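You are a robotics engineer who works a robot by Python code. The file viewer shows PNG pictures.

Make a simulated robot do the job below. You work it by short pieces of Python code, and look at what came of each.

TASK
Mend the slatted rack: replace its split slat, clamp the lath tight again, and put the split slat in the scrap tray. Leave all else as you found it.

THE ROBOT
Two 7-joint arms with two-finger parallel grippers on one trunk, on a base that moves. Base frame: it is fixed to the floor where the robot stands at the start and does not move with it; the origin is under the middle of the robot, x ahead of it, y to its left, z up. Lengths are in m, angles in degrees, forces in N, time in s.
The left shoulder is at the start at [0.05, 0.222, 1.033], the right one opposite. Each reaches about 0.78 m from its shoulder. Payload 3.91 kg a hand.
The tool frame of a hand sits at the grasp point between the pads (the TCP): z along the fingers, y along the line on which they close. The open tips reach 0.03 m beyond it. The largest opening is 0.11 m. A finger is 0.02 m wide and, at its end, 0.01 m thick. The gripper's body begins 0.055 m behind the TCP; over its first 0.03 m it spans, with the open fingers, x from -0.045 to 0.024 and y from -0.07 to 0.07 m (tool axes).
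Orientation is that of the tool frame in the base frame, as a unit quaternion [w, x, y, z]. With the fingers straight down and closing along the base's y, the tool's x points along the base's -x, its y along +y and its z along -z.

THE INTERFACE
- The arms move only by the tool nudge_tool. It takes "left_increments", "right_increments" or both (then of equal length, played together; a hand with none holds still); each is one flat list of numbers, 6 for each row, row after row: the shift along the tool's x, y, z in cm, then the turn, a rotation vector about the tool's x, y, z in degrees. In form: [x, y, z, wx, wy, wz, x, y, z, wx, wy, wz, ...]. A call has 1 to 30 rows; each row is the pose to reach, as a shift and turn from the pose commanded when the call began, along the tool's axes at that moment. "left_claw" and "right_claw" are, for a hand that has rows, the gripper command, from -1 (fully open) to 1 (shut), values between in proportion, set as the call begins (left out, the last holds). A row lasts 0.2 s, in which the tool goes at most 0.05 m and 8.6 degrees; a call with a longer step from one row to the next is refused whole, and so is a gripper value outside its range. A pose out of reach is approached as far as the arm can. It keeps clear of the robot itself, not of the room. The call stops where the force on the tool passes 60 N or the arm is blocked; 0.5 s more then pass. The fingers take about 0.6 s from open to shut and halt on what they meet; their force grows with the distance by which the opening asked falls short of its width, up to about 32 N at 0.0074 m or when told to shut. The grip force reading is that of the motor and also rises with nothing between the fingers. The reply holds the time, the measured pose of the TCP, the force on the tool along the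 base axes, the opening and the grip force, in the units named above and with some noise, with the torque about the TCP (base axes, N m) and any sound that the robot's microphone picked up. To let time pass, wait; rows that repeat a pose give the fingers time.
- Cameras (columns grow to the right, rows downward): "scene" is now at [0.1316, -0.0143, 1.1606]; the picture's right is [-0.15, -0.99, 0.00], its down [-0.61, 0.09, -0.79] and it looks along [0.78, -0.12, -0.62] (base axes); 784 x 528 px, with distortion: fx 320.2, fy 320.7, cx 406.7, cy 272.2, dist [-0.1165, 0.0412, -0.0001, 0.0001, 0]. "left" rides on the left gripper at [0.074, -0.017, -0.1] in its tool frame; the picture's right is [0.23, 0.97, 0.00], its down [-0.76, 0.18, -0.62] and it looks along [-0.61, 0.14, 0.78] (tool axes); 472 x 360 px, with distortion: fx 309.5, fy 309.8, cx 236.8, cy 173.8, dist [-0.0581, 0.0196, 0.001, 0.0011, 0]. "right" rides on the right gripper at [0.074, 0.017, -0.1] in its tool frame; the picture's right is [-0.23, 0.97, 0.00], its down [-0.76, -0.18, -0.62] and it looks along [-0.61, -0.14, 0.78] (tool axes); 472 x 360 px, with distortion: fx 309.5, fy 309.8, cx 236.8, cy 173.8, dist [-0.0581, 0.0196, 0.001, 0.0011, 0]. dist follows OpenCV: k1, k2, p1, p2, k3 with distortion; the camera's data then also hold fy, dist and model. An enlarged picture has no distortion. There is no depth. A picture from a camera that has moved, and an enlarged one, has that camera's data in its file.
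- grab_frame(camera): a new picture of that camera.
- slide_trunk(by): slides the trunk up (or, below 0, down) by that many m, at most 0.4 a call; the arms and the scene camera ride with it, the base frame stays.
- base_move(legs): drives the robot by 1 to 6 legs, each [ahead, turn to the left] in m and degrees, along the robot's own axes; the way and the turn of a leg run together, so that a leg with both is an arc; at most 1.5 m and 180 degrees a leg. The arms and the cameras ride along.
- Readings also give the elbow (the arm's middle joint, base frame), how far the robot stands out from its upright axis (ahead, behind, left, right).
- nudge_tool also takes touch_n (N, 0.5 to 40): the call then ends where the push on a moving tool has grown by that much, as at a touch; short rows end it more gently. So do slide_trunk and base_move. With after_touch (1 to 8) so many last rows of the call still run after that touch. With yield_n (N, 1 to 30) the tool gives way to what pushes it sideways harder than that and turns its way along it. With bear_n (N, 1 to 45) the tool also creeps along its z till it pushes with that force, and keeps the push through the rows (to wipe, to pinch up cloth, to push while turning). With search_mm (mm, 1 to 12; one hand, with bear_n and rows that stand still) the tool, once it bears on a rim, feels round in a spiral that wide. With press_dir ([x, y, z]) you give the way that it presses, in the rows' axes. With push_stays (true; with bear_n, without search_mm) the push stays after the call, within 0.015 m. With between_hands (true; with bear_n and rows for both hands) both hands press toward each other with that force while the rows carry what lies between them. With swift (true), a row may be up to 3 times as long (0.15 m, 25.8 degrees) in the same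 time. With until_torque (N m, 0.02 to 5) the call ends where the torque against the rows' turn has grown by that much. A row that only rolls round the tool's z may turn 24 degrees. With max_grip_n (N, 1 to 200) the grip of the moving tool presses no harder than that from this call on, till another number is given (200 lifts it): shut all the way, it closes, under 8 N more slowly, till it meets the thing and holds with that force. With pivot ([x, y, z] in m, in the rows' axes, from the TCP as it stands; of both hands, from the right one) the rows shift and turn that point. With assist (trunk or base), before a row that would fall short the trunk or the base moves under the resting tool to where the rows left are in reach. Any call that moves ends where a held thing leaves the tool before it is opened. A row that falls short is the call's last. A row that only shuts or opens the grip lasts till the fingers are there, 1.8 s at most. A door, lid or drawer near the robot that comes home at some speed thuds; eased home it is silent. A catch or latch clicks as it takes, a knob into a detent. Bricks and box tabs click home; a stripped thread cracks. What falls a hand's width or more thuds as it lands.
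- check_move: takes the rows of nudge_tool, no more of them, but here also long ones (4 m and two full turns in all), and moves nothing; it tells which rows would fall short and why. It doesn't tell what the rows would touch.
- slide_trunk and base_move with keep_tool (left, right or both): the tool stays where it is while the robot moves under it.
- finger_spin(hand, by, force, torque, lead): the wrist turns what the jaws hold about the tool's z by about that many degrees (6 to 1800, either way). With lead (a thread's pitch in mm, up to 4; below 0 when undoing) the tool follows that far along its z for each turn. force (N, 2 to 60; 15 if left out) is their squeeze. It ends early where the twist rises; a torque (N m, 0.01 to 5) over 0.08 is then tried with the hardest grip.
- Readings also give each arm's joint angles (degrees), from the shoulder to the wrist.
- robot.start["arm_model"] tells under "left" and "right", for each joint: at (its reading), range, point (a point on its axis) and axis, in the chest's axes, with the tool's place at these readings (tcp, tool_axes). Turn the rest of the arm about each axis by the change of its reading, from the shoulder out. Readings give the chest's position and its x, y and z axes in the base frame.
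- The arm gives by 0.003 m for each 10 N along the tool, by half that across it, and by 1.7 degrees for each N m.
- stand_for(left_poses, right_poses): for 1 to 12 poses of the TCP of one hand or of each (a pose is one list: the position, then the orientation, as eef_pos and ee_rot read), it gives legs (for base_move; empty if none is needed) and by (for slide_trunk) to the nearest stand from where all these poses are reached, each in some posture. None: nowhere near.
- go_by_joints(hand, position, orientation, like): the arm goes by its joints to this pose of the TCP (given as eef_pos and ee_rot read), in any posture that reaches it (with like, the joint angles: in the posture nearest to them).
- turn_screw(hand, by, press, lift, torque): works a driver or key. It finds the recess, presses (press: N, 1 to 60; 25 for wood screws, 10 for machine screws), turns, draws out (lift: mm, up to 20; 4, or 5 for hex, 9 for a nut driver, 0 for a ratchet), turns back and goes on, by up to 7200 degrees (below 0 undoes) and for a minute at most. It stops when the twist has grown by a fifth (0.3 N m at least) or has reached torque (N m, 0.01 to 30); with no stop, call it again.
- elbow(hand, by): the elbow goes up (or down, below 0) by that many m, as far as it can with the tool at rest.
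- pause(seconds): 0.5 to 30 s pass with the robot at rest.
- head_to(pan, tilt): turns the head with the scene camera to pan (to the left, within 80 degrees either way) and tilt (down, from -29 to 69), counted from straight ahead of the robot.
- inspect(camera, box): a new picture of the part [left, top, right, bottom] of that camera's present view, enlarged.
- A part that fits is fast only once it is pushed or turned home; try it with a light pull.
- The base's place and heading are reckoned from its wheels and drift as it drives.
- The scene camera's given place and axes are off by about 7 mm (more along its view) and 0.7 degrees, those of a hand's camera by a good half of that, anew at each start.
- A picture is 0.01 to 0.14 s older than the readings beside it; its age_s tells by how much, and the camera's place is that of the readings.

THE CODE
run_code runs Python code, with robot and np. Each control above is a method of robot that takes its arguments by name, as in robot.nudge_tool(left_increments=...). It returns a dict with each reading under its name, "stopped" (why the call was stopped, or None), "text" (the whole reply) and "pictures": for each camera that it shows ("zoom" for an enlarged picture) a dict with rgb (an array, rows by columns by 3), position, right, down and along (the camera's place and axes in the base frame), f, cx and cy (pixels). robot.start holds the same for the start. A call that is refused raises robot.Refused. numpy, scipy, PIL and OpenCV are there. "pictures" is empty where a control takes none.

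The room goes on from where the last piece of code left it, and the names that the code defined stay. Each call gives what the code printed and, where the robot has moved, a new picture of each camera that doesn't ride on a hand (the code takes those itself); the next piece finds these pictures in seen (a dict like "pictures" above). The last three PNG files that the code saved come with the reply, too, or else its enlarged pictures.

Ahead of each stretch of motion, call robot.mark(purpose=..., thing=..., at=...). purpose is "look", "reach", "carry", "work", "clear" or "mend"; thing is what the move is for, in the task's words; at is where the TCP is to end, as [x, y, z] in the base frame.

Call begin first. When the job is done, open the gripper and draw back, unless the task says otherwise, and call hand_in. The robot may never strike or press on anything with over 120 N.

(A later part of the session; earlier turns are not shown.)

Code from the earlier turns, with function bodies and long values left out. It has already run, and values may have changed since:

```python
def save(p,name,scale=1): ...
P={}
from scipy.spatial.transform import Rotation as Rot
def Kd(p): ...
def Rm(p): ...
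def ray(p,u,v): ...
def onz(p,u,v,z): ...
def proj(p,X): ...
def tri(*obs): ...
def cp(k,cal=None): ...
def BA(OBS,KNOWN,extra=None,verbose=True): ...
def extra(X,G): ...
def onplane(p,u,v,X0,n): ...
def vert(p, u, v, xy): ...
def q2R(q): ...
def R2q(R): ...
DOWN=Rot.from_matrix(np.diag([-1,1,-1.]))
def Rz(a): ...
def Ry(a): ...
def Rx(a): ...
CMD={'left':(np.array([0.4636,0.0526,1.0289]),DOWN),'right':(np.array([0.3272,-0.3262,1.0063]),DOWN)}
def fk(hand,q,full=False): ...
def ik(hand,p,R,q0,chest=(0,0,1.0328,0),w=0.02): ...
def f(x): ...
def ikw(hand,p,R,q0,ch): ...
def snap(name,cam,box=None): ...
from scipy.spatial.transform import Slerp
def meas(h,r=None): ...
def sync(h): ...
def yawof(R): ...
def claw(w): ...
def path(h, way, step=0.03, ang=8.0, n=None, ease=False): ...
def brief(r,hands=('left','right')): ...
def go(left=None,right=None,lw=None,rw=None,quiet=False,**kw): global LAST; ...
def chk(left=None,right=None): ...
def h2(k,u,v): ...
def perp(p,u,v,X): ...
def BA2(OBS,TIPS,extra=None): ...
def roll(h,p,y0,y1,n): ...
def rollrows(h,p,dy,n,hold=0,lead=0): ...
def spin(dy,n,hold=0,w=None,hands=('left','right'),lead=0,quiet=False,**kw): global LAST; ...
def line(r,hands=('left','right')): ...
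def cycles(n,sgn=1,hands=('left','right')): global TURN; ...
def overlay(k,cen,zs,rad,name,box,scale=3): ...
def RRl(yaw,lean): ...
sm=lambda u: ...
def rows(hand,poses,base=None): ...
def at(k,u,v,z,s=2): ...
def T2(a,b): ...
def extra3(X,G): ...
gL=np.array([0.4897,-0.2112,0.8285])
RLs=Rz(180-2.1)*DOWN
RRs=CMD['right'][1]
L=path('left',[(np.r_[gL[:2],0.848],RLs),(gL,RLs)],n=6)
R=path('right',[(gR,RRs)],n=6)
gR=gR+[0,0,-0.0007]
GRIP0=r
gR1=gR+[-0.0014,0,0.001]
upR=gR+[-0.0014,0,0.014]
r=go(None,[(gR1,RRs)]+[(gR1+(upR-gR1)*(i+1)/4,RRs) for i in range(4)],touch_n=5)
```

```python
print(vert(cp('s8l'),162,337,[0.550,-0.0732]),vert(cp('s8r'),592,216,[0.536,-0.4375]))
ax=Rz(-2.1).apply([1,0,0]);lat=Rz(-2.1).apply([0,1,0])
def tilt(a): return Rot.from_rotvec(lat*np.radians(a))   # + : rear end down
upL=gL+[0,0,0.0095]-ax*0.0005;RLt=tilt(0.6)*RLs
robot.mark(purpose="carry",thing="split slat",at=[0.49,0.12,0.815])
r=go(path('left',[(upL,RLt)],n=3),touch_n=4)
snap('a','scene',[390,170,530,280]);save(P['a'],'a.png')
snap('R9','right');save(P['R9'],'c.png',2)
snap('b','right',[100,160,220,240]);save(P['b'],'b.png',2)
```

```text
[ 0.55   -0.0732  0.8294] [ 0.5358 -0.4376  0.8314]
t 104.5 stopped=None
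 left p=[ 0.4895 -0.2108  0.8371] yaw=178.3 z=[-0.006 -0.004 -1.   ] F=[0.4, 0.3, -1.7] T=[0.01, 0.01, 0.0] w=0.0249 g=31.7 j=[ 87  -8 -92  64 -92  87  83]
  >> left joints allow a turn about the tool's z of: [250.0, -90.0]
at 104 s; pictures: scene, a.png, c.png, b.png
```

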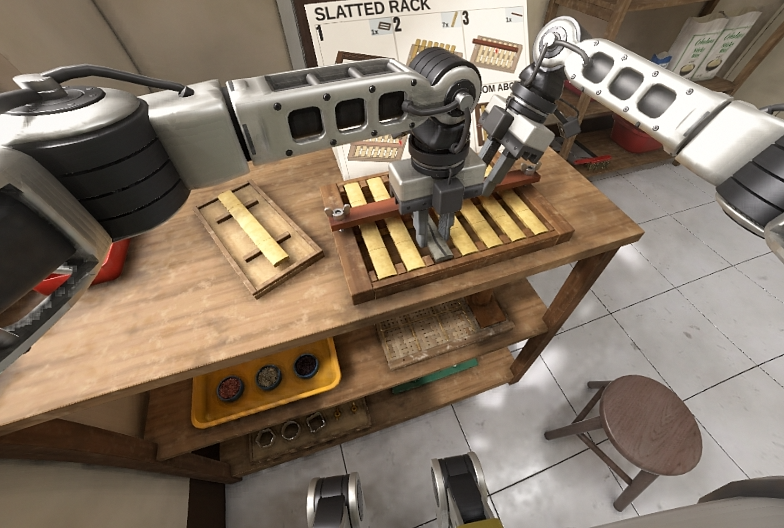

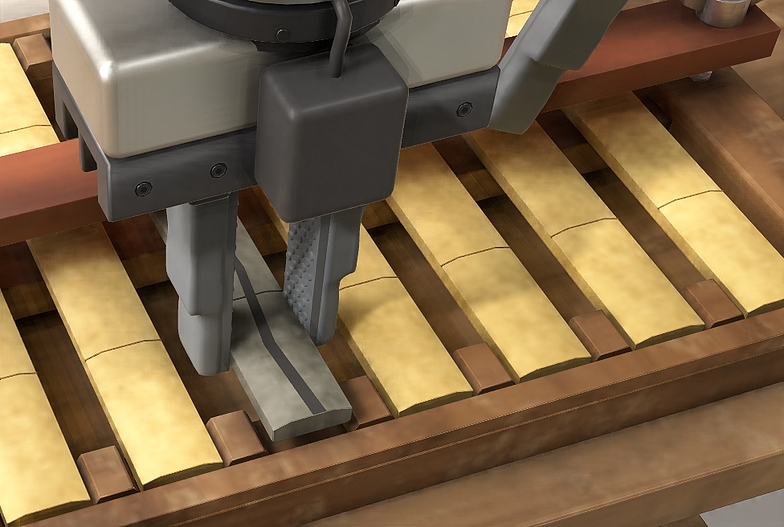

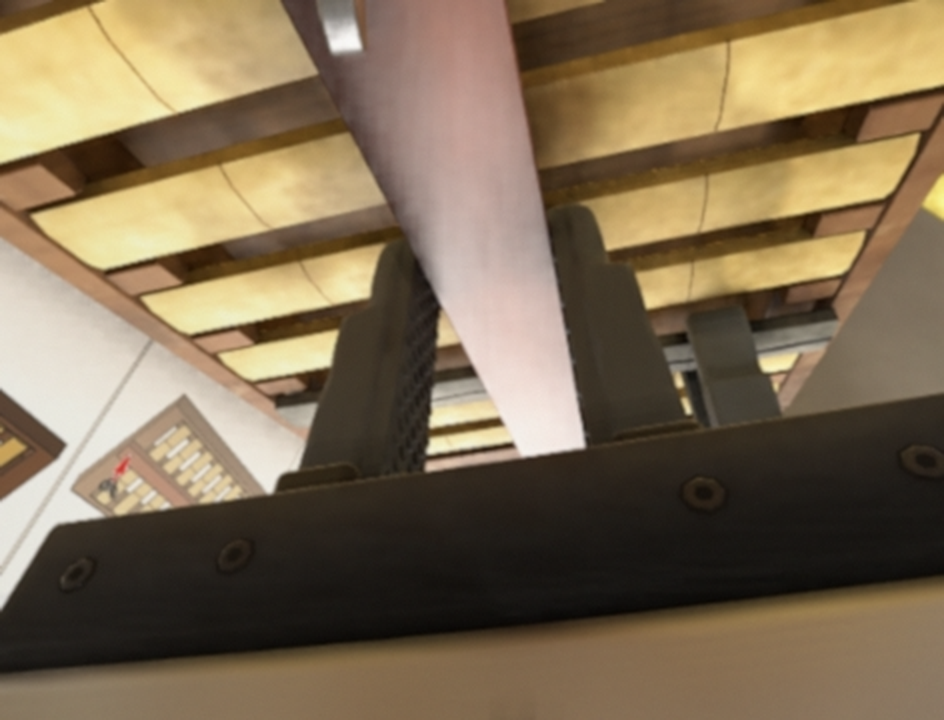

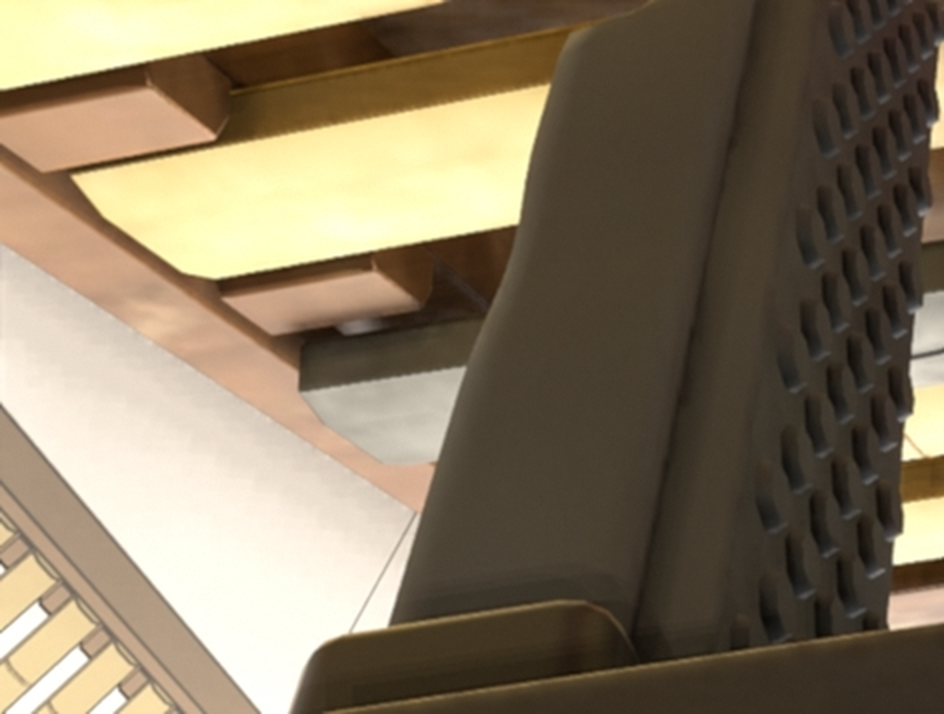

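```python
from scipy.interpolate import CubicSpline, PchipInterpolator
def curve(h,way,ts,n=None):
    # smooth path through waypoints (p,R) reached at row numbers ts
    pts=[CMD[h]]+[(np.array(p,float),R) for p,R in way]; t=np.r_[0,ts]
    f=PchipInterpolator(t,np.array([p for p,_ in pts])); s=Slerp(t,Rot.concatenate([R for _,R in pts]))
    return [(f(i),s(i)) for i in range(1,int(t[-1])+1)]
outL=upL-ax*0.146+[0,0,0.0005]
Rpk=Rz(201)*DOWN; park=np.array([0.492,0.122,0.8105])
L=curve('left',[(upL-ax*0.012+[0,0,0.0005],RLt),(upL-ax*0.07+[0,0,0.0005],RLt),(outL,RLt),([0.340,-0.17,0.862],RLs),([0.352,-0.04,0.875],Rz(186)*DOWN),([0.45,0.09,0.862],Rz(198)*DOWN),(park+[0,0,0.012],Rpk)],[2,6,11,14,18,23,27])
for p,R_ in L: print(p,(p+R_.apply([0.18,0,0.026])).round(3))
chk(L)
```

```text
[ 0.4844 -0.211   0.8383] [ 0.664 -0.218  0.81 ]
[ 0.4772 -0.2107  0.8385] [ 0.657 -0.217  0.811]
[ 0.4664 -0.2103  0.8385] [ 0.646 -0.217  0.811]
[ 0.4516 -0.2098  0.8385] [ 0.631 -0.216  0.811]
[ 0.4351 -0.2092  0.8385] [ 0.615 -0.216  0.811]
[ 0.4192 -0.2086  0.8385] [ 0.599 -0.215  0.811]
[ 0.4022 -0.2082  0.8385] [ 0.582 -0.215  0.811]
[ 0.3828 -0.2078  0.8385] [ 0.562 -0.214  0.811]
[ 0.3643 -0.2074  0.8385] [ 0.544 -0.214  0.811]
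[ 0.3501 -0.2068  0.8385] [ 0.53  -0.213  0.811]
[ 0.3433 -0.2058  0.8385] [ 0.523 -0.212  0.811]
[ 0.3416 -0.1998  0.8436] [ 0.521 -0.206  0.816]
[ 0.3404 -0.1866  0.8538] [ 0.52  -0.193  0.827]
[ 0.34  -0.17   0.862] [ 0.52  -0.177  0.836]
[ 0.3409 -0.1455  0.8667] [ 0.521 -0.146  0.841]
[ 0.3435 -0.111   0.8708] [ 0.523 -0.105  0.845]
[ 0.3473 -0.0734  0.8738] [ 0.527 -0.061  0.848]
[ 0.352 -0.04   0.875] [ 0.531 -0.021  0.849]
[ 0.3633 -0.0098  0.8743] [0.541 0.016 0.848]
[0.3837 0.0209 0.8724] [0.56  0.055 0.846]
[0.4082 0.0495 0.8696] [0.583 0.091 0.844]
[0.432  0.0734 0.866 ] [0.605 0.122 0.84 ]
[0.45  0.09  0.862] [0.621 0.146 0.836]
[0.463  0.1017 0.8559] [0.633 0.16  0.83 ]
[0.4745 0.112  0.8467] [0.644 0.172 0.821]
[0.4843 0.1192 0.8353] [0.653 0.182 0.809]
[0.492  0.122  0.8225] [0.66  0.187 0.796]
every row is in reach
at 104 s; pictures: scene
```

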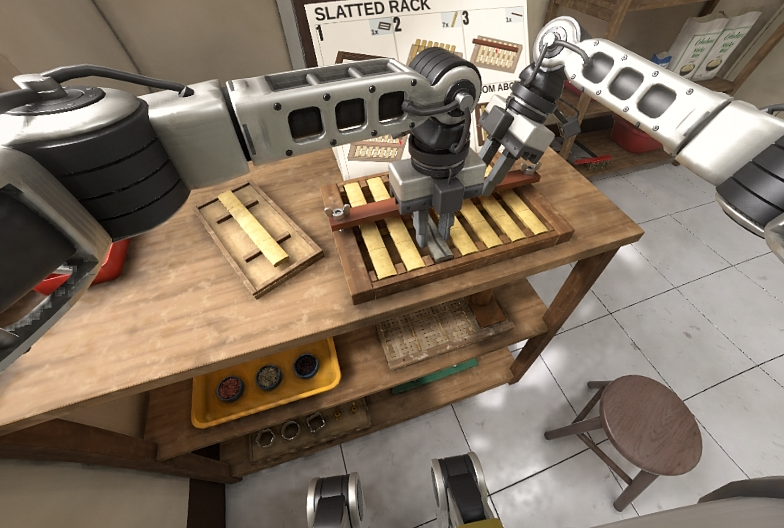

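```python
snap('s9','scene',[185,170,335,310]);snap('S9','scene')
a=onz(cp('S9'),255,292,0.789);b=onz(cp('S9'),195,207,0.789);print(a,b)
d=(b-a)/np.linalg.norm(b-a);nrm=np.array([-d[1],d[0],0]);print((park-a)@nrm,(np.array([0.66,0.187,0.79])-a)@nrm)
assert (park-a)@nrm>0.04 and (np.array([0.66,0.187,0.79])-a)@nrm>0.035
r=go(L);brief(r,['right'])
snap('a','left');save(P['a'],'a.png',2);save(P['s9'],'b.png')
```

```text
[0.5055 0.0577 0.789 ] [0.748  0.1525 0.789 ]
0.0648009524903288 0.06420950087380956
t 110.3 stopped=None
 left p=[0.4904 0.1242 0.8217] yaw=-158.9 z=[ 0.002  0.    -1.   ] F=[-0.4, 0.2, -0.3] T=[-0.02, 0.0, -0.01] w=0.0249 g=31.2 j=[ 82  58 -90 120 -97  86  96]
  >> left joints allow a turn about the tool's z of: [260.0, -70.0]
t 110.3 stopped=None
 right p=[ 0.5546 -0.3343  0.853 ] yaw=87.7 z=[ 0.018  0.424 -0.906] F=[-0.3, -0.6, -0.9] T=[-0.11, 0.03, 0.04] w=0.0294 g=31.5 j=[ 73  38 -65  67 -83  91 106]
  >> left joints allow a turn about the tool's z of: [260.0, -70.0]
at 110 s; pictures: scene, a.png, b.png
```

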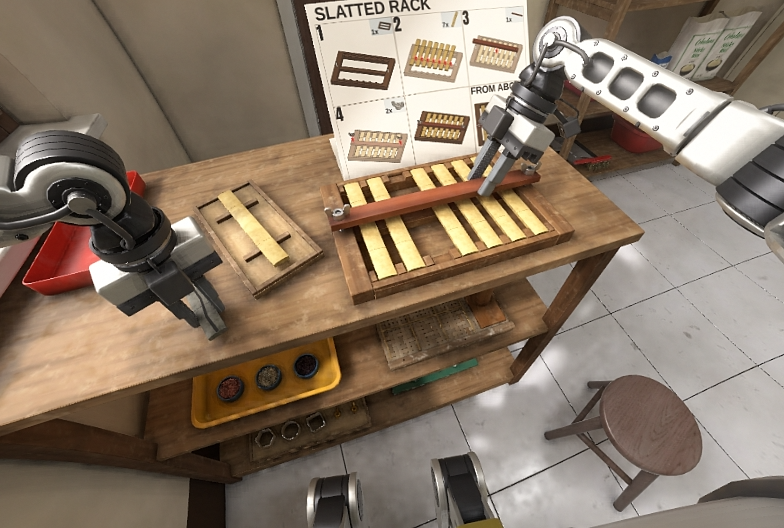

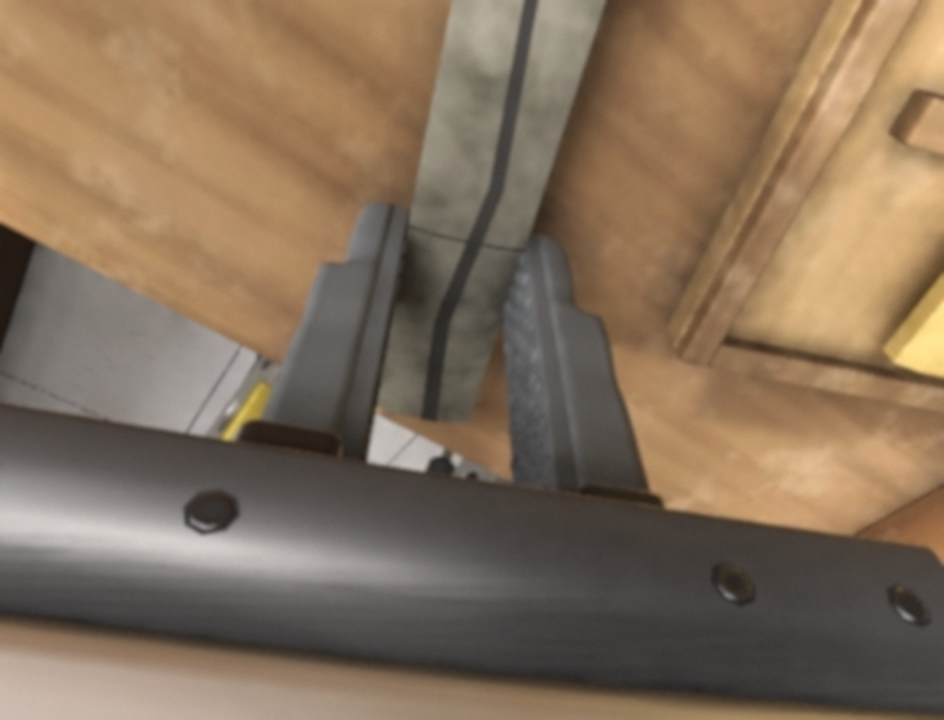

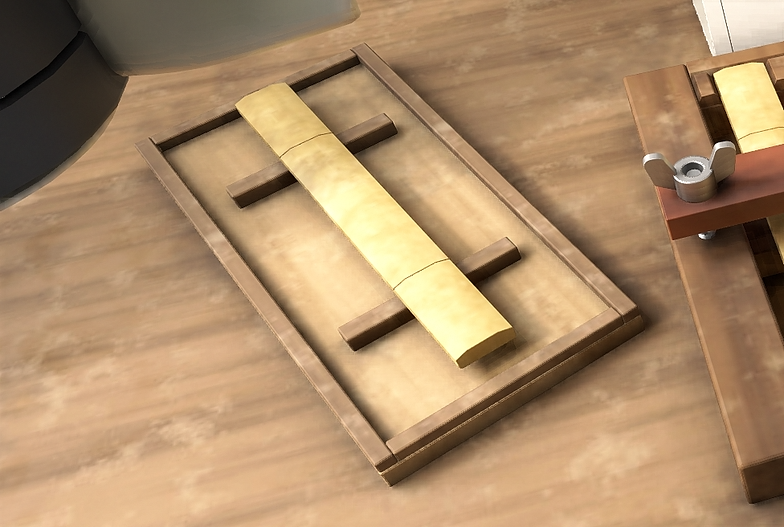

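```python
r=go(path('left',[(park+[0,0,-0.004],Rpk)],n=5),touch_n=2.5)
snap('seatF','scene',[400,235,470,285]);snap('seatR','scene',[365,155,435,205]);save(P['seatF'],'a.png');save(P['seatR'],'b.png')
print('spare FL',tri((cp('s9'),456,361),(cp('L2'),404.5,98.5),(cp('L1'),316.5,26.5)))
print('spare FR',tri((cp('s9'),511,328),(cp('L2'),364.5,102),(cp('L1'),291,34.5)))
c=cp('s9')
for z in (0.798,0.800):
  sp=[onz(c,u,v,z) for u,v in [(456,361),(511,328),(235,104),(286,83),(393,290),(448,259)]]
  f0=(sp[0]+sp[1])/2;r0=(sp[2]+sp[3])/2;d=(r0-f0);print(z,f0,r0,np.linalg.norm(d),np.degrees(np.arctan2(d[1],d[0])),np.linalg.norm(sp[0]-sp[1]))
  d/=np.linalg.norm(d);print('node',((sp[4]+sp[5])/2-f0)@d,'batten',[round((onz(c,u,v,z-0.0055)-f0)@d,4) for u,v in [(338,329),(348,339),(505,237),(517,248)]])
```

```text
t 111.8 stopped=stopped in row 5 (left hand): the force on the tool changed by as much as was asked; the commanded pose now lies on the row's line, as far along as the tool got
 left p=[0.492  0.1223 0.8111] yaw=-158.9 z=[ 0.002  0.002 -1.   ] F=[0.7, -0.2, 2.1] T=[0.04, 0.02, 0.0] w=0.0249 g=32.4 j=[ 81  57 -91 119 -99  85  96]
  >> left joints allow a turn about the tool's z of: [260.0, -70.0]
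  >> stopped in row 5 (left hand): the force on the tool changed by as much as was asked; the commanded pose now lies on the row's line, as far along as the tool got
spare FL (array([0.5346, 0.0235, 0.8005]), [0.0003, 0.0004, 0.0003])
spare FR (array([ 0.5434, -0.0008,  0.8007]), [0.0006, 0.0006, 0.0007])
0.798 [0.5415 0.0121 0.798 ] [0.753  0.0947 0.798 ] 0.22709773369835975 21.32962011140945 0.025519063814751376
node 0.05486749166929487 batten [np.float64(0.0558), np.float64(0.0476), np.float64(0.0563), np.float64(0.0463)]
0.8 [0.5395 0.0117 0.8   ] [0.7499 0.0938 0.8   ] 0.2258292567367197 21.329620111409444 0.025376524547606444
node 0.054561023841580174 batten [np.float64(0.0556), np.float64(0.0474), np.float64(0.056), np.float64(0.0461)]
at 112 s; pictures: scene, a.png, b.png
```

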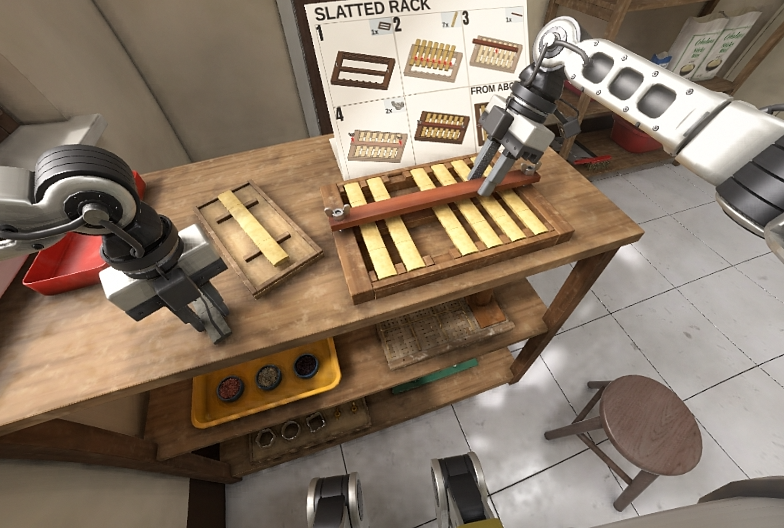

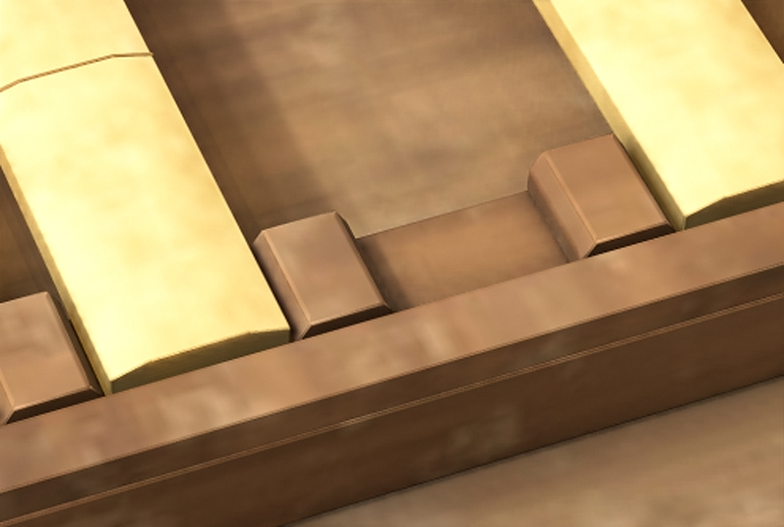

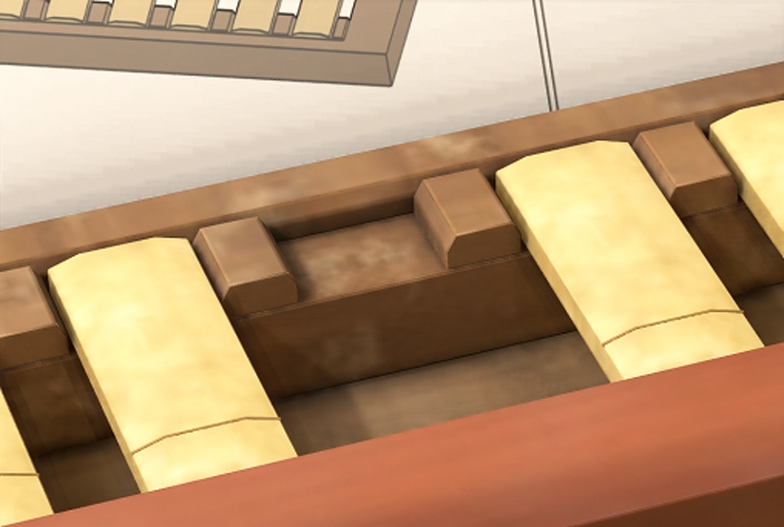

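```python
PARK=meas('left')
sf=np.array([0.539,0.0114,0]);sy=21.3;sax=Rz(sy).apply([1,0,0]);Rsp=Rz(180+sy)*DOWN
gS=sf+sax*0.069;gS[2]=0.8235
p0,R0=CMD['left']
L=[(p0+[0,0,0.0008],R0)]*2+curve('left',[(p0+[0.002,-0.002,0.028],R0),(np.r_[(p0[:2]+gS[:2])/2,0.853],Rsp),(np.r_[gS[:2],0.846],Rsp)],[2,5,9])
robot.mark(purpose="reach",thing="spare slat",at=[float(x) for x in gS])
r=go(L,lw=0.042)
snap('L10','left');save(P['L10'],'a.png',2);snap('L10a','left',[150,0,320,230]);save(P['L10a'],'b.png',2)
```

```text
t 114.6 stopped=None
 left p=[0.6024 0.0352 0.8444] yaw=-158.6 z=[-0.     0.002 -1.   ] F=[0.0, 0.5, -0.9] T=[0.0, 0.03, -0.01] w=0.0420 g=0.1 j=[ 85  34 -87  85 -94  90  85]
  >> left joints allow a turn about the tool's z of: [250.0, -80.0]
at 115 s; pictures: scene, a.png, b.png
```

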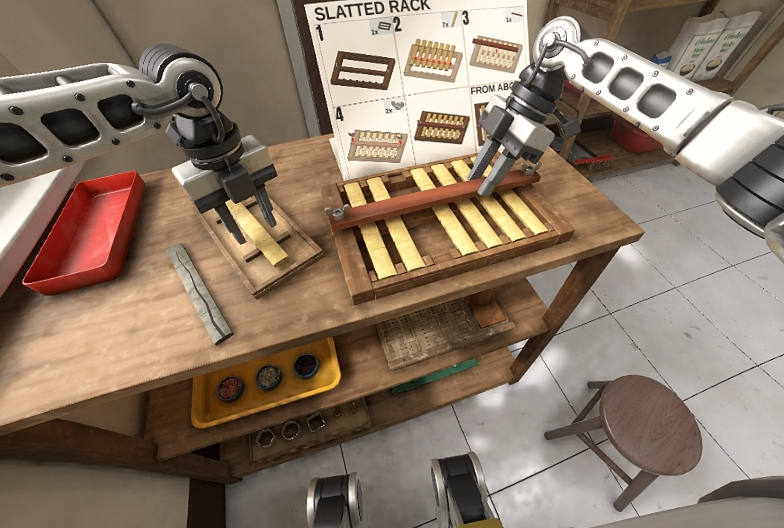

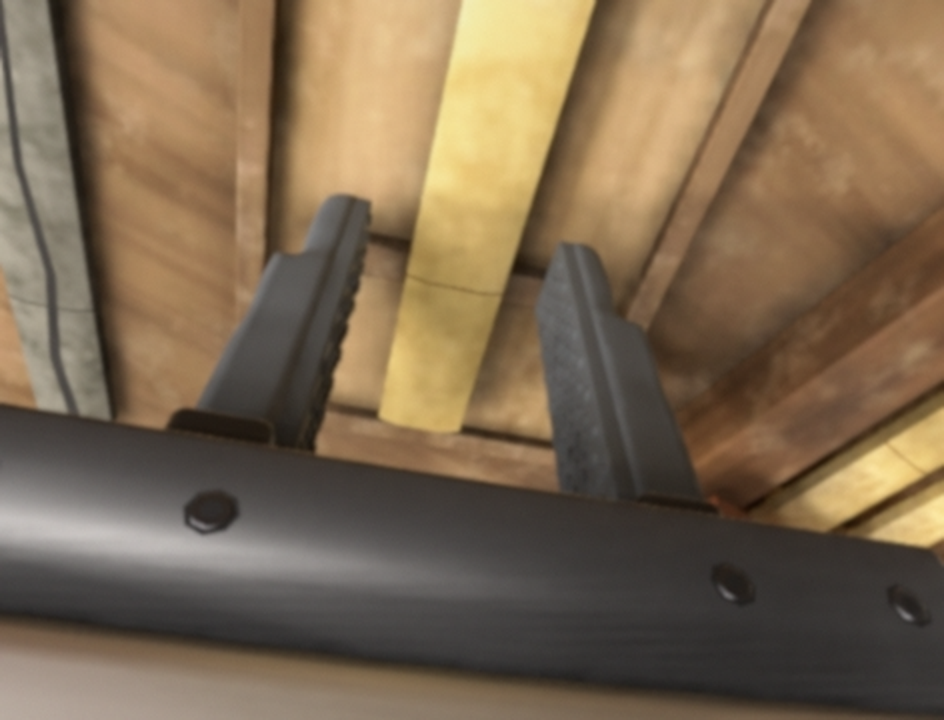

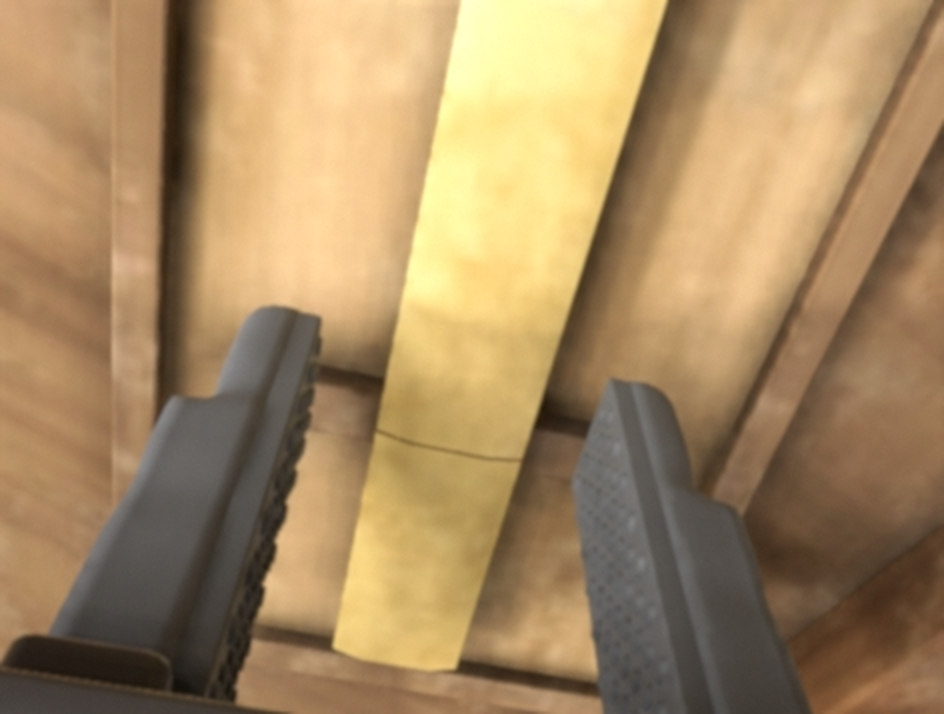

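```python
z=0.8006
q=[at('L10a',u,v,z) for u,v in [(333,648),(457,669),(375,430),(521,460),(460,0),(668,0)]];q=np.array(q)
print(q);f0=(q[0]+q[1])/2;n0=(q[2]+q[3])/2
lt=Rz(sy).apply([0,1,0])
print('rel',((q-gS)@sax).round(4),((q-gS)@lt).round(4))
print('batten',[round((at('L10a',u,v,0.7953)-gS)@sax,4) for u,v in [(350,388),(560,432)]])
print(tri((cp('L10a'),*h2('',333,648)[1:]),(cp('s9'),456,361)),tri((cp('L10a'),*h2('',521,460)[1:]),(cp('s9'),448,259)))
print(CMD['left'][0],meas('left')[0])
```

```text
[[ 0.532   0.0195  0.8006]
 [ 0.5416 -0.0054  0.8006]
 [ 0.583   0.0395  0.8006]
 [ 0.5924  0.0148  0.8006]
 [ 0.6462  0.0641  0.8006]
 [ 0.6617  0.0415  0.8006]]
rel [-0.0726 -0.0727 -0.0178 -0.018   0.05    0.0563] [ 0.0101 -0.0166  0.0103 -0.0162  0.0102 -0.0165]
batten [np.float64(-0.0136), np.float64(-0.0138)]
(array([0.5332, 0.0216, 0.8022]), [0.0015, 0.0015]) (array([0.5931, 0.0175, 0.8029]), [0.0018, 0.0018])
[0.6033 0.0365 0.846 ] [0.6024 0.0352 0.8444]
at 115 s; pictures: none, as the robot has not moved
```

```python
gS2=gS+lt*-0.0023+sax*0.001;gS2[2]=0.8248
r=go(path('left',[(np.r_[gS2[:2],0.838],Rsp),(gS2,Rsp)],n=5),lw=0.036,touch_n=3)
if not r['stopped']:
    r=go([(gS2,Rsp)]*3,lw=0)
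GRIP1=r
snap('L11a','left',[150,40,320,240]);save(P['L11a'],'a.png',2)
snap('s11','scene',[205,195,305,280]);save(P['s11'],'b.png')
```

```text
t 116.0 stopped=None
 left p=[0.6054 0.0344 0.8236] yaw=-158.6 z=[-0.     0.002 -1.   ] F=[-0.7, 0.7, -0.5] T=[0.02, 0.02, 0.02] w=0.0360 g=0.1 j=[ 83  33 -88  83 -96  88  85]
  >> left joints allow a turn about the tool's z of: [250.0, -90.0]
t 117.0 stopped=None
 left p=[0.6054 0.0344 0.8236] yaw=-158.6 z=[ 0.002  0.002 -1.   ] F=[-0.3, 0.4, 0.3] T=[0.05, -0.03, 0.03] w=0.0249 g=32.0 j=[ 83  33 -88  83 -96  88  85]
  >> left joints allow a turn about the tool's z of: [250.0, -90.0]
at 117 s; pictures: scene, a.png, b.png
```

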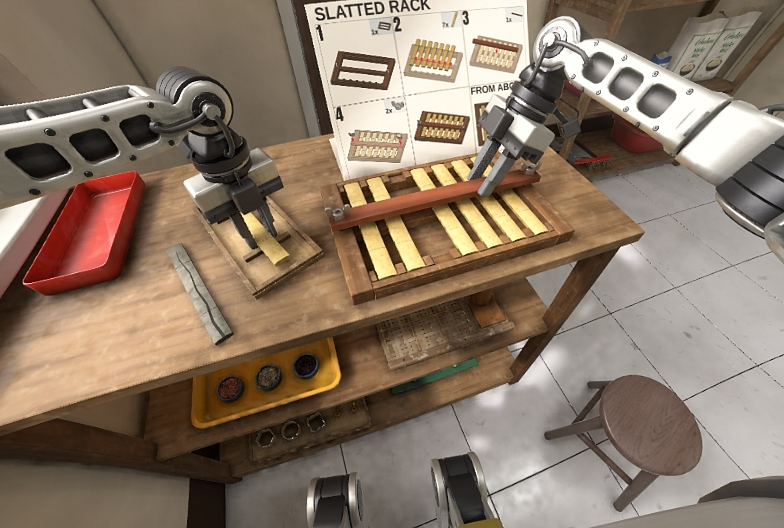

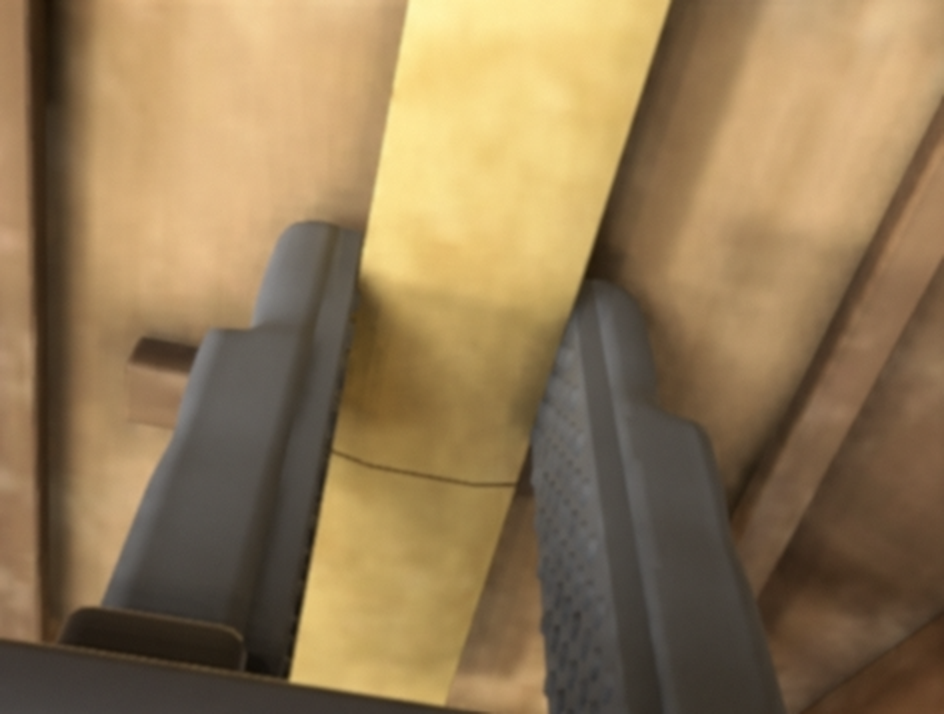

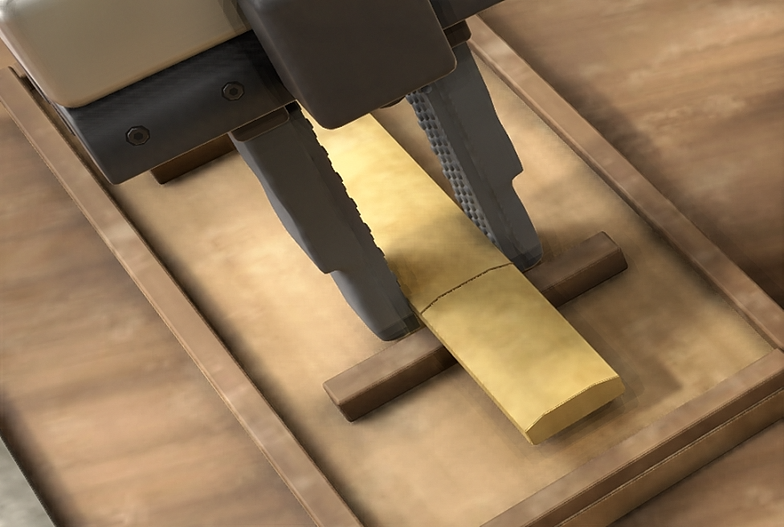

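```python
def intool(k,rd,u,v,h):
    p,R=meas('left',rd); c=cp(k); o,w=ray(c,*h2('',u,v)[1:]); o=R.inv().apply(o-p); w=R.inv().apply(w); return o+w*(h-o[2])/w[2]
for h in (0.0218,):
    a,b,c_,d_=[intool('L7a',GRIP0,u,v,h) for u,v in [(362,263),(570,306),(412,0),(667,0)]]; print('old',h,a,b,b[1]-a[1],c_,d_,d_[1]-c_[1]); 
    print(' old end',intool('L7a',GRIP0,473,611,h))
for h in (0.020,0.0218,0.023):
    a,b,c_,d_=[intool('L11a',GRIP1,u,v,h) for u,v in [(332,451),(516,484),(408,0),(672,0)]]; print('new',h,a,b,b[1]-a[1],c_,d_,d_[1]-c_[1])
print(tri((cp('L11a'),*h2('',332,451)[1:]),(cp('s11'),420,312)),tri((cp('L11a'),*h2('',516,484)[1:]),(cp('s11'),513,264)))
print(meas('left',GRIP0)[0],meas('left',GRIP0)[1].apply([1,0,0]),meas('left',GRIP1)[1].apply([1,0,0]))
# seat now
c=cp('seatF');print('nbr front corners',onz(c,289,330,0.8053),onz(c,684,219,0.8053))
c=cp('seatR');print('nbr rear corners',onz(c,189,239,0.8053),onz(c,496,172,0.8053))
c=cp('s5');print('before',onz(c,325,437,0.8053),onz(c,573,370,0.8053),'grey',onz(c,398,417,0.8053),onz(c,504,387,0.8053))
c=cp('seatF');print('front rail inner',onz(c,480,287,0.8044),'blocks',onz(c,336,211,0.8044),onz(c,549,152,0.8044))
c=cp('seatR');print('rear rail inner top',onz(c,340,196,0.8044),'bottom',onz(c,345,227,0.7995),'blocks',onz(c,258,216,0.8044),onz(c,428,180,0.8044))
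```

```text
old 0.0218 [ 0.009  -0.0128  0.0218] [0.009  0.013  0.0218] 0.025826815314502784 [ 0.0395 -0.0126  0.0218] [0.0455 0.0129 0.0218] 0.025484370516946228
 old end [-0.0452  0.0133  0.0218]
new 0.02 [-0.0179 -0.012   0.02  ] [-0.0178  0.0133  0.02  ] 0.02531494306755077 [ 0.0403 -0.0129  0.02  ] [0.0464 0.0131 0.02  ] 0.025995088641269794
new 0.0218 [-0.0193 -0.012   0.0218] [-0.0192  0.0137  0.0218] 0.025705467250340196 [ 0.0399 -0.0129  0.0218] [0.046  0.0135 0.0218] 0.026396105176091998
new 0.023 [-0.0203 -0.012   0.023 ] [-0.0201  0.014   0.023 ] 0.02596581670553314 [ 0.0395 -0.0129  0.023 ] [0.0458 0.0138 0.023 ] 0.026663449532640132
(array([0.584 , 0.0402, 0.8036]), [0.0012, 0.0012]) (array([0.5932, 0.0163, 0.8032]), [0.0009, 0.0009])
[ 0.4904 -0.2112  0.8274] [ 0.9995 -0.032   0.008 ] [0.9309 0.3653 0.0023]
nbr front corners [ 0.4459 -0.1808  0.8053] [ 0.4437 -0.239   0.8053]
nbr rear corners [ 0.6692 -0.188   0.8053] [ 0.6672 -0.246   0.8053]
before [ 0.446  -0.1805  0.8053] [ 0.443  -0.2391  0.8053] grey [ 0.4452 -0.1975  0.8053] [ 0.4443 -0.2227  0.8053]
front rail inner [ 0.4438 -0.2082  0.8044] blocks [ 0.4636 -0.1956  0.8044] [ 0.4625 -0.2278  0.8044]
rear rail inner top [ 0.6723 -0.2177  0.8044] bottom [ 0.6698 -0.2176  0.7995] blocks [ 0.6722 -0.202   0.8044] [ 0.6708 -0.2342  0.8044]
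at 117 s; pictures: none, as the robot has not moved
```

```python
FRONT=-0.0725;HH=0.0208;LEN=0.2238
seatF=np.array([0.4448,-0.2099,0.8056]);ax=Rz(-1.9).apply([1,0,0]);lat=Rz(-1.9).apply([0,1,0])
fin=seatF+ax*(-FRONT)+[0,0,HH]+lat*0.0003
stage=fin-ax*0.140;stage[2]=0.8385
Rin=tilt(2.0)*RLs
L=curve('left',[([0.602,0.033,0.846],Rsp),([0.48,0.0,0.858],Rz(195)*DOWN),([0.385,-0.07,0.858],Rz(188)*DOWN),([0.372,-0.165,0.853],tilt(1)*Rz(180.5)*DOWN),(stage,Rin)],[3,8,12,16,20])
for p,R_ in L: print(p,(p+R_.apply([FRONT+LEN,0,HH+0.0053])).round(3))
print(fin,stage)
t=chk(L+[(fin+[0,0,0.01],RLs),(fin,RLs)])
assert 'every row' in t
robot.mark(purpose="carry",thing="spare slat",at=[float(x) for x in fin])
r=go(L);brief(r,['right'])
snap('s12','scene',[360,170,520,340]);save(P['s12'],'a.png')
snap('R12','right');save(P['R12'],'b.png',2)
```

```text
[0.6047 0.0345 0.8334] [0.746 0.089 0.807]
[0.6036 0.0339 0.8408] [0.745 0.089 0.815]
[0.602 0.033 0.846] [0.743 0.088 0.82 ]
[0.592  0.0305 0.8496] [0.734 0.082 0.824]
[0.5693 0.0254 0.8529] [0.713 0.074 0.827]
[0.5394 0.0182 0.8556] [0.684 0.064 0.829]
[0.5078 0.0095 0.8573] [0.653 0.052 0.831]
[0.48  0.    0.858] [0.626 0.039 0.832]
[ 0.4527 -0.0126  0.858 ] [0.6   0.022 0.832]
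[ 0.4233 -0.0298  0.858 ] [0.572 0.    0.832]
[ 0.3985 -0.0496  0.858 ] [ 0.548 -0.024  0.832]
[ 0.385 -0.07   0.858] [ 0.535 -0.049  0.832]
[ 0.3798 -0.0934  0.8576] [ 0.53  -0.077  0.831]
[ 0.3756 -0.1203  0.8564] [ 0.526 -0.109  0.829]
[ 0.373  -0.1457  0.8548] [ 0.524 -0.139  0.827]
[ 0.372 -0.165  0.853] [ 0.523 -0.164  0.824]
[ 0.3722 -0.1791  0.8506] [ 0.523 -0.179  0.821]
[ 0.3729 -0.1915  0.8472] [ 0.523 -0.194  0.817]
[ 0.3745 -0.2012  0.8431] [ 0.525 -0.205  0.812]
[ 0.3773 -0.2074  0.8385] [ 0.528 -0.213  0.807]
[ 0.5173 -0.212   0.8264] [ 0.3773 -0.2074  0.8385]
every row is in reach
t 121.5 stopped=None
 left p=[ 0.3763 -0.208   0.8372] yaw=178.2 z=[-0.032 -0.005 -0.999] F=[0.0, -0.5, -0.1] T=[-0.02, 0.05, 0.03] w=0.0249 g=32.5 j=[ 85  -8 -91  86 -94  89 104]
  >> left joints allow a turn about the tool's z of: [270.0, -70.0]
t 121.5 stopped=None
 right p=[ 0.5547 -0.3343  0.853 ] yaw=87.7 z=[ 0.018  0.424 -0.906] F=[0.3, 0.0, -1.5] T=[-0.12, -0.01, -0.01] w=0.0294 g=32.3 j=[ 73  38 -65  67 -84  91 106]
  >> left joints allow a turn about the tool's z of: [270.0, -70.0]
at 121 s; pictures: scene, a.png, b.png
```

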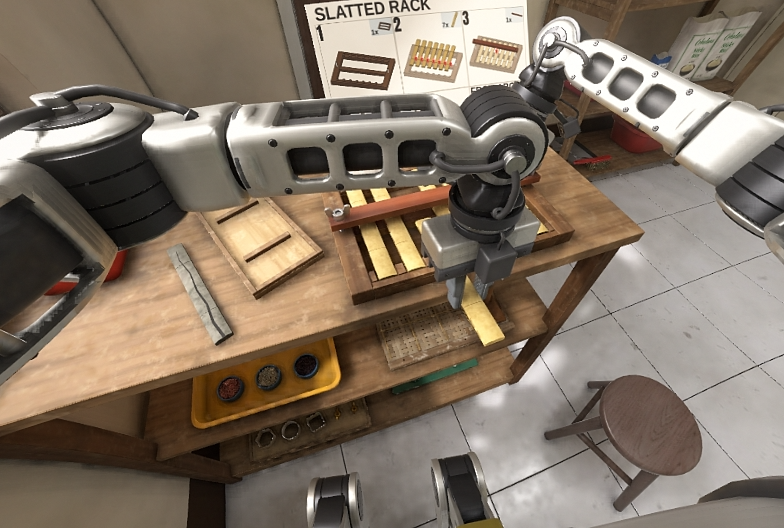

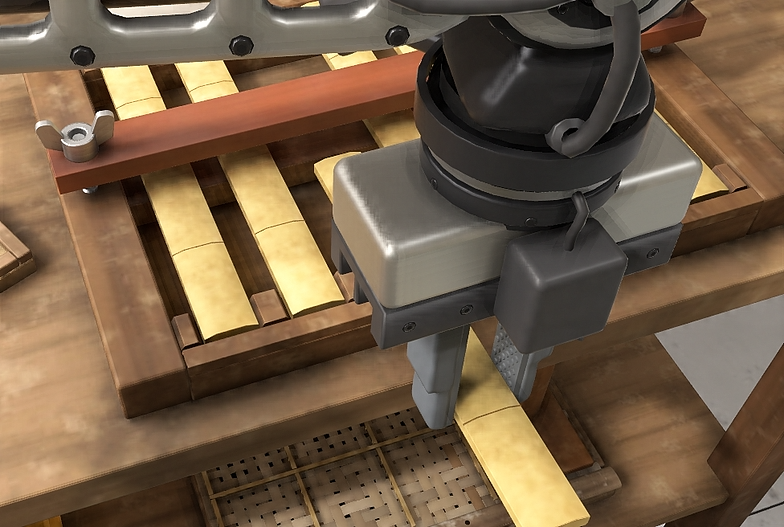

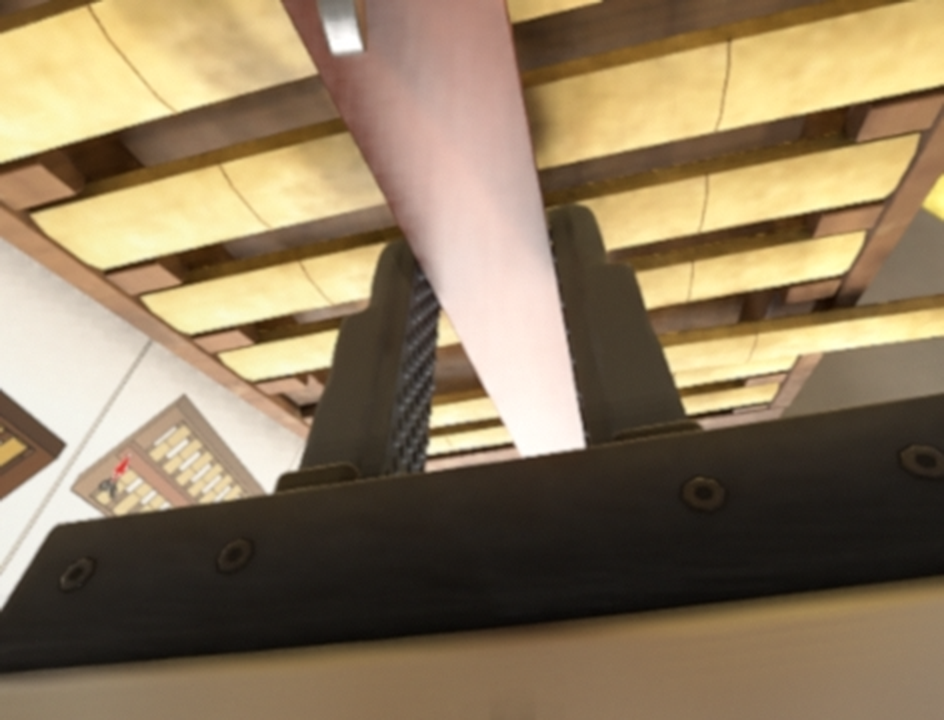

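```python
p,R_=meas('left');e=p+R_.apply([FRONT+LEN,-0.0129,HH]);print('pred corner',e,proj(cp('s12'),e))
print('seen',onplane(cp('s12'),314,165,e,ax))
print('R12 edge',[onplane(cp('R12'),(u+.5)/2-.5,(v+.5)/2-.5,p-lat*0.0129,lat) for u,v in [(700,341),(800,327),(930,309)]])
snap('R12a','right',[320,135,472,215]);save(P['R12a'],'a.png',2)
```

```text
pred corner [ 0.5272 -0.2001  0.8115] [[315.9177 167.1121]]
seen [ 0.5272 -0.199   0.8133]
R12 edge [array([ 0.4953, -0.2249,  0.8139]), array([ 0.4591, -0.2237,  0.8153]), array([ 0.4139, -0.2222,  0.8172])]
at 121 s; pictures: a.png
```

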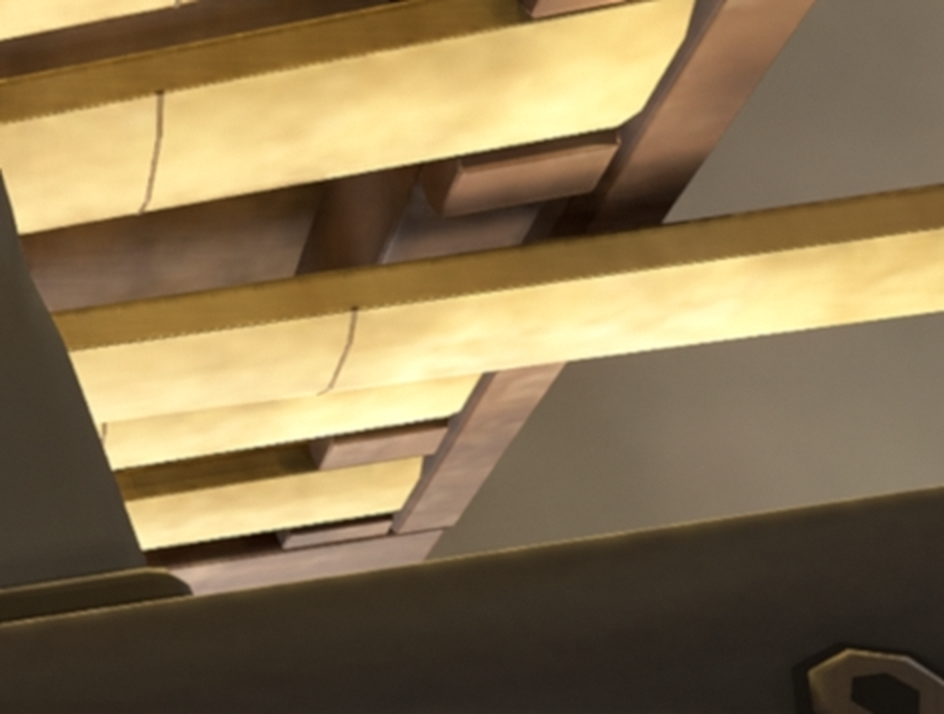

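```python
dz=np.array([0,0,0.0011])
w1=fin-ax*0.036;w1[2]=0.8382
w2=fin+dz+[0,0,0.0068]
L=path('left',[(w1,Rin),(w2,tilt(0.5)*RLs)],n=14)
r=go(L,touch_n=3);brief(r,['right'])
snap('s13','scene',[390,200,480,285]);save(P['s13'],'a.png')
snap('R13r','right',[100,160,220,240]);save(P['R13r'],'b.png',2)
snap('R13f','right',[330,120,450,210]);save(P['R13f'],'c.png',2)
```

```text
t 127.6 stopped=None
 left p=[ 0.5167 -0.2122  0.834 ] yaw=178.2 z=[-0.008 -0.004 -1.   ] F=[0.4, -0.5, -1.3] T=[0.02, 0.04, 0.02] w=0.0249 g=32.3 j=[ 86 -10 -90  56 -93  88  76]
  >> left joints allow a turn about the tool's z of: [240.0, -90.0]
t 127.6 stopped=None
 right p=[ 0.5546 -0.3343  0.853 ] yaw=87.7 z=[ 0.018  0.424 -0.906] F=[-0.4, -0.4, -1.4] T=[-0.08, -0.02, 0.02] w=0.0294 g=32.0 j=[ 73  38 -65  67 -84  91 106]
  >> left joints allow a turn about the tool's z of: [240.0, -90.0]
at 128 s; pictures: scene, a.png, b.png, c.png
```

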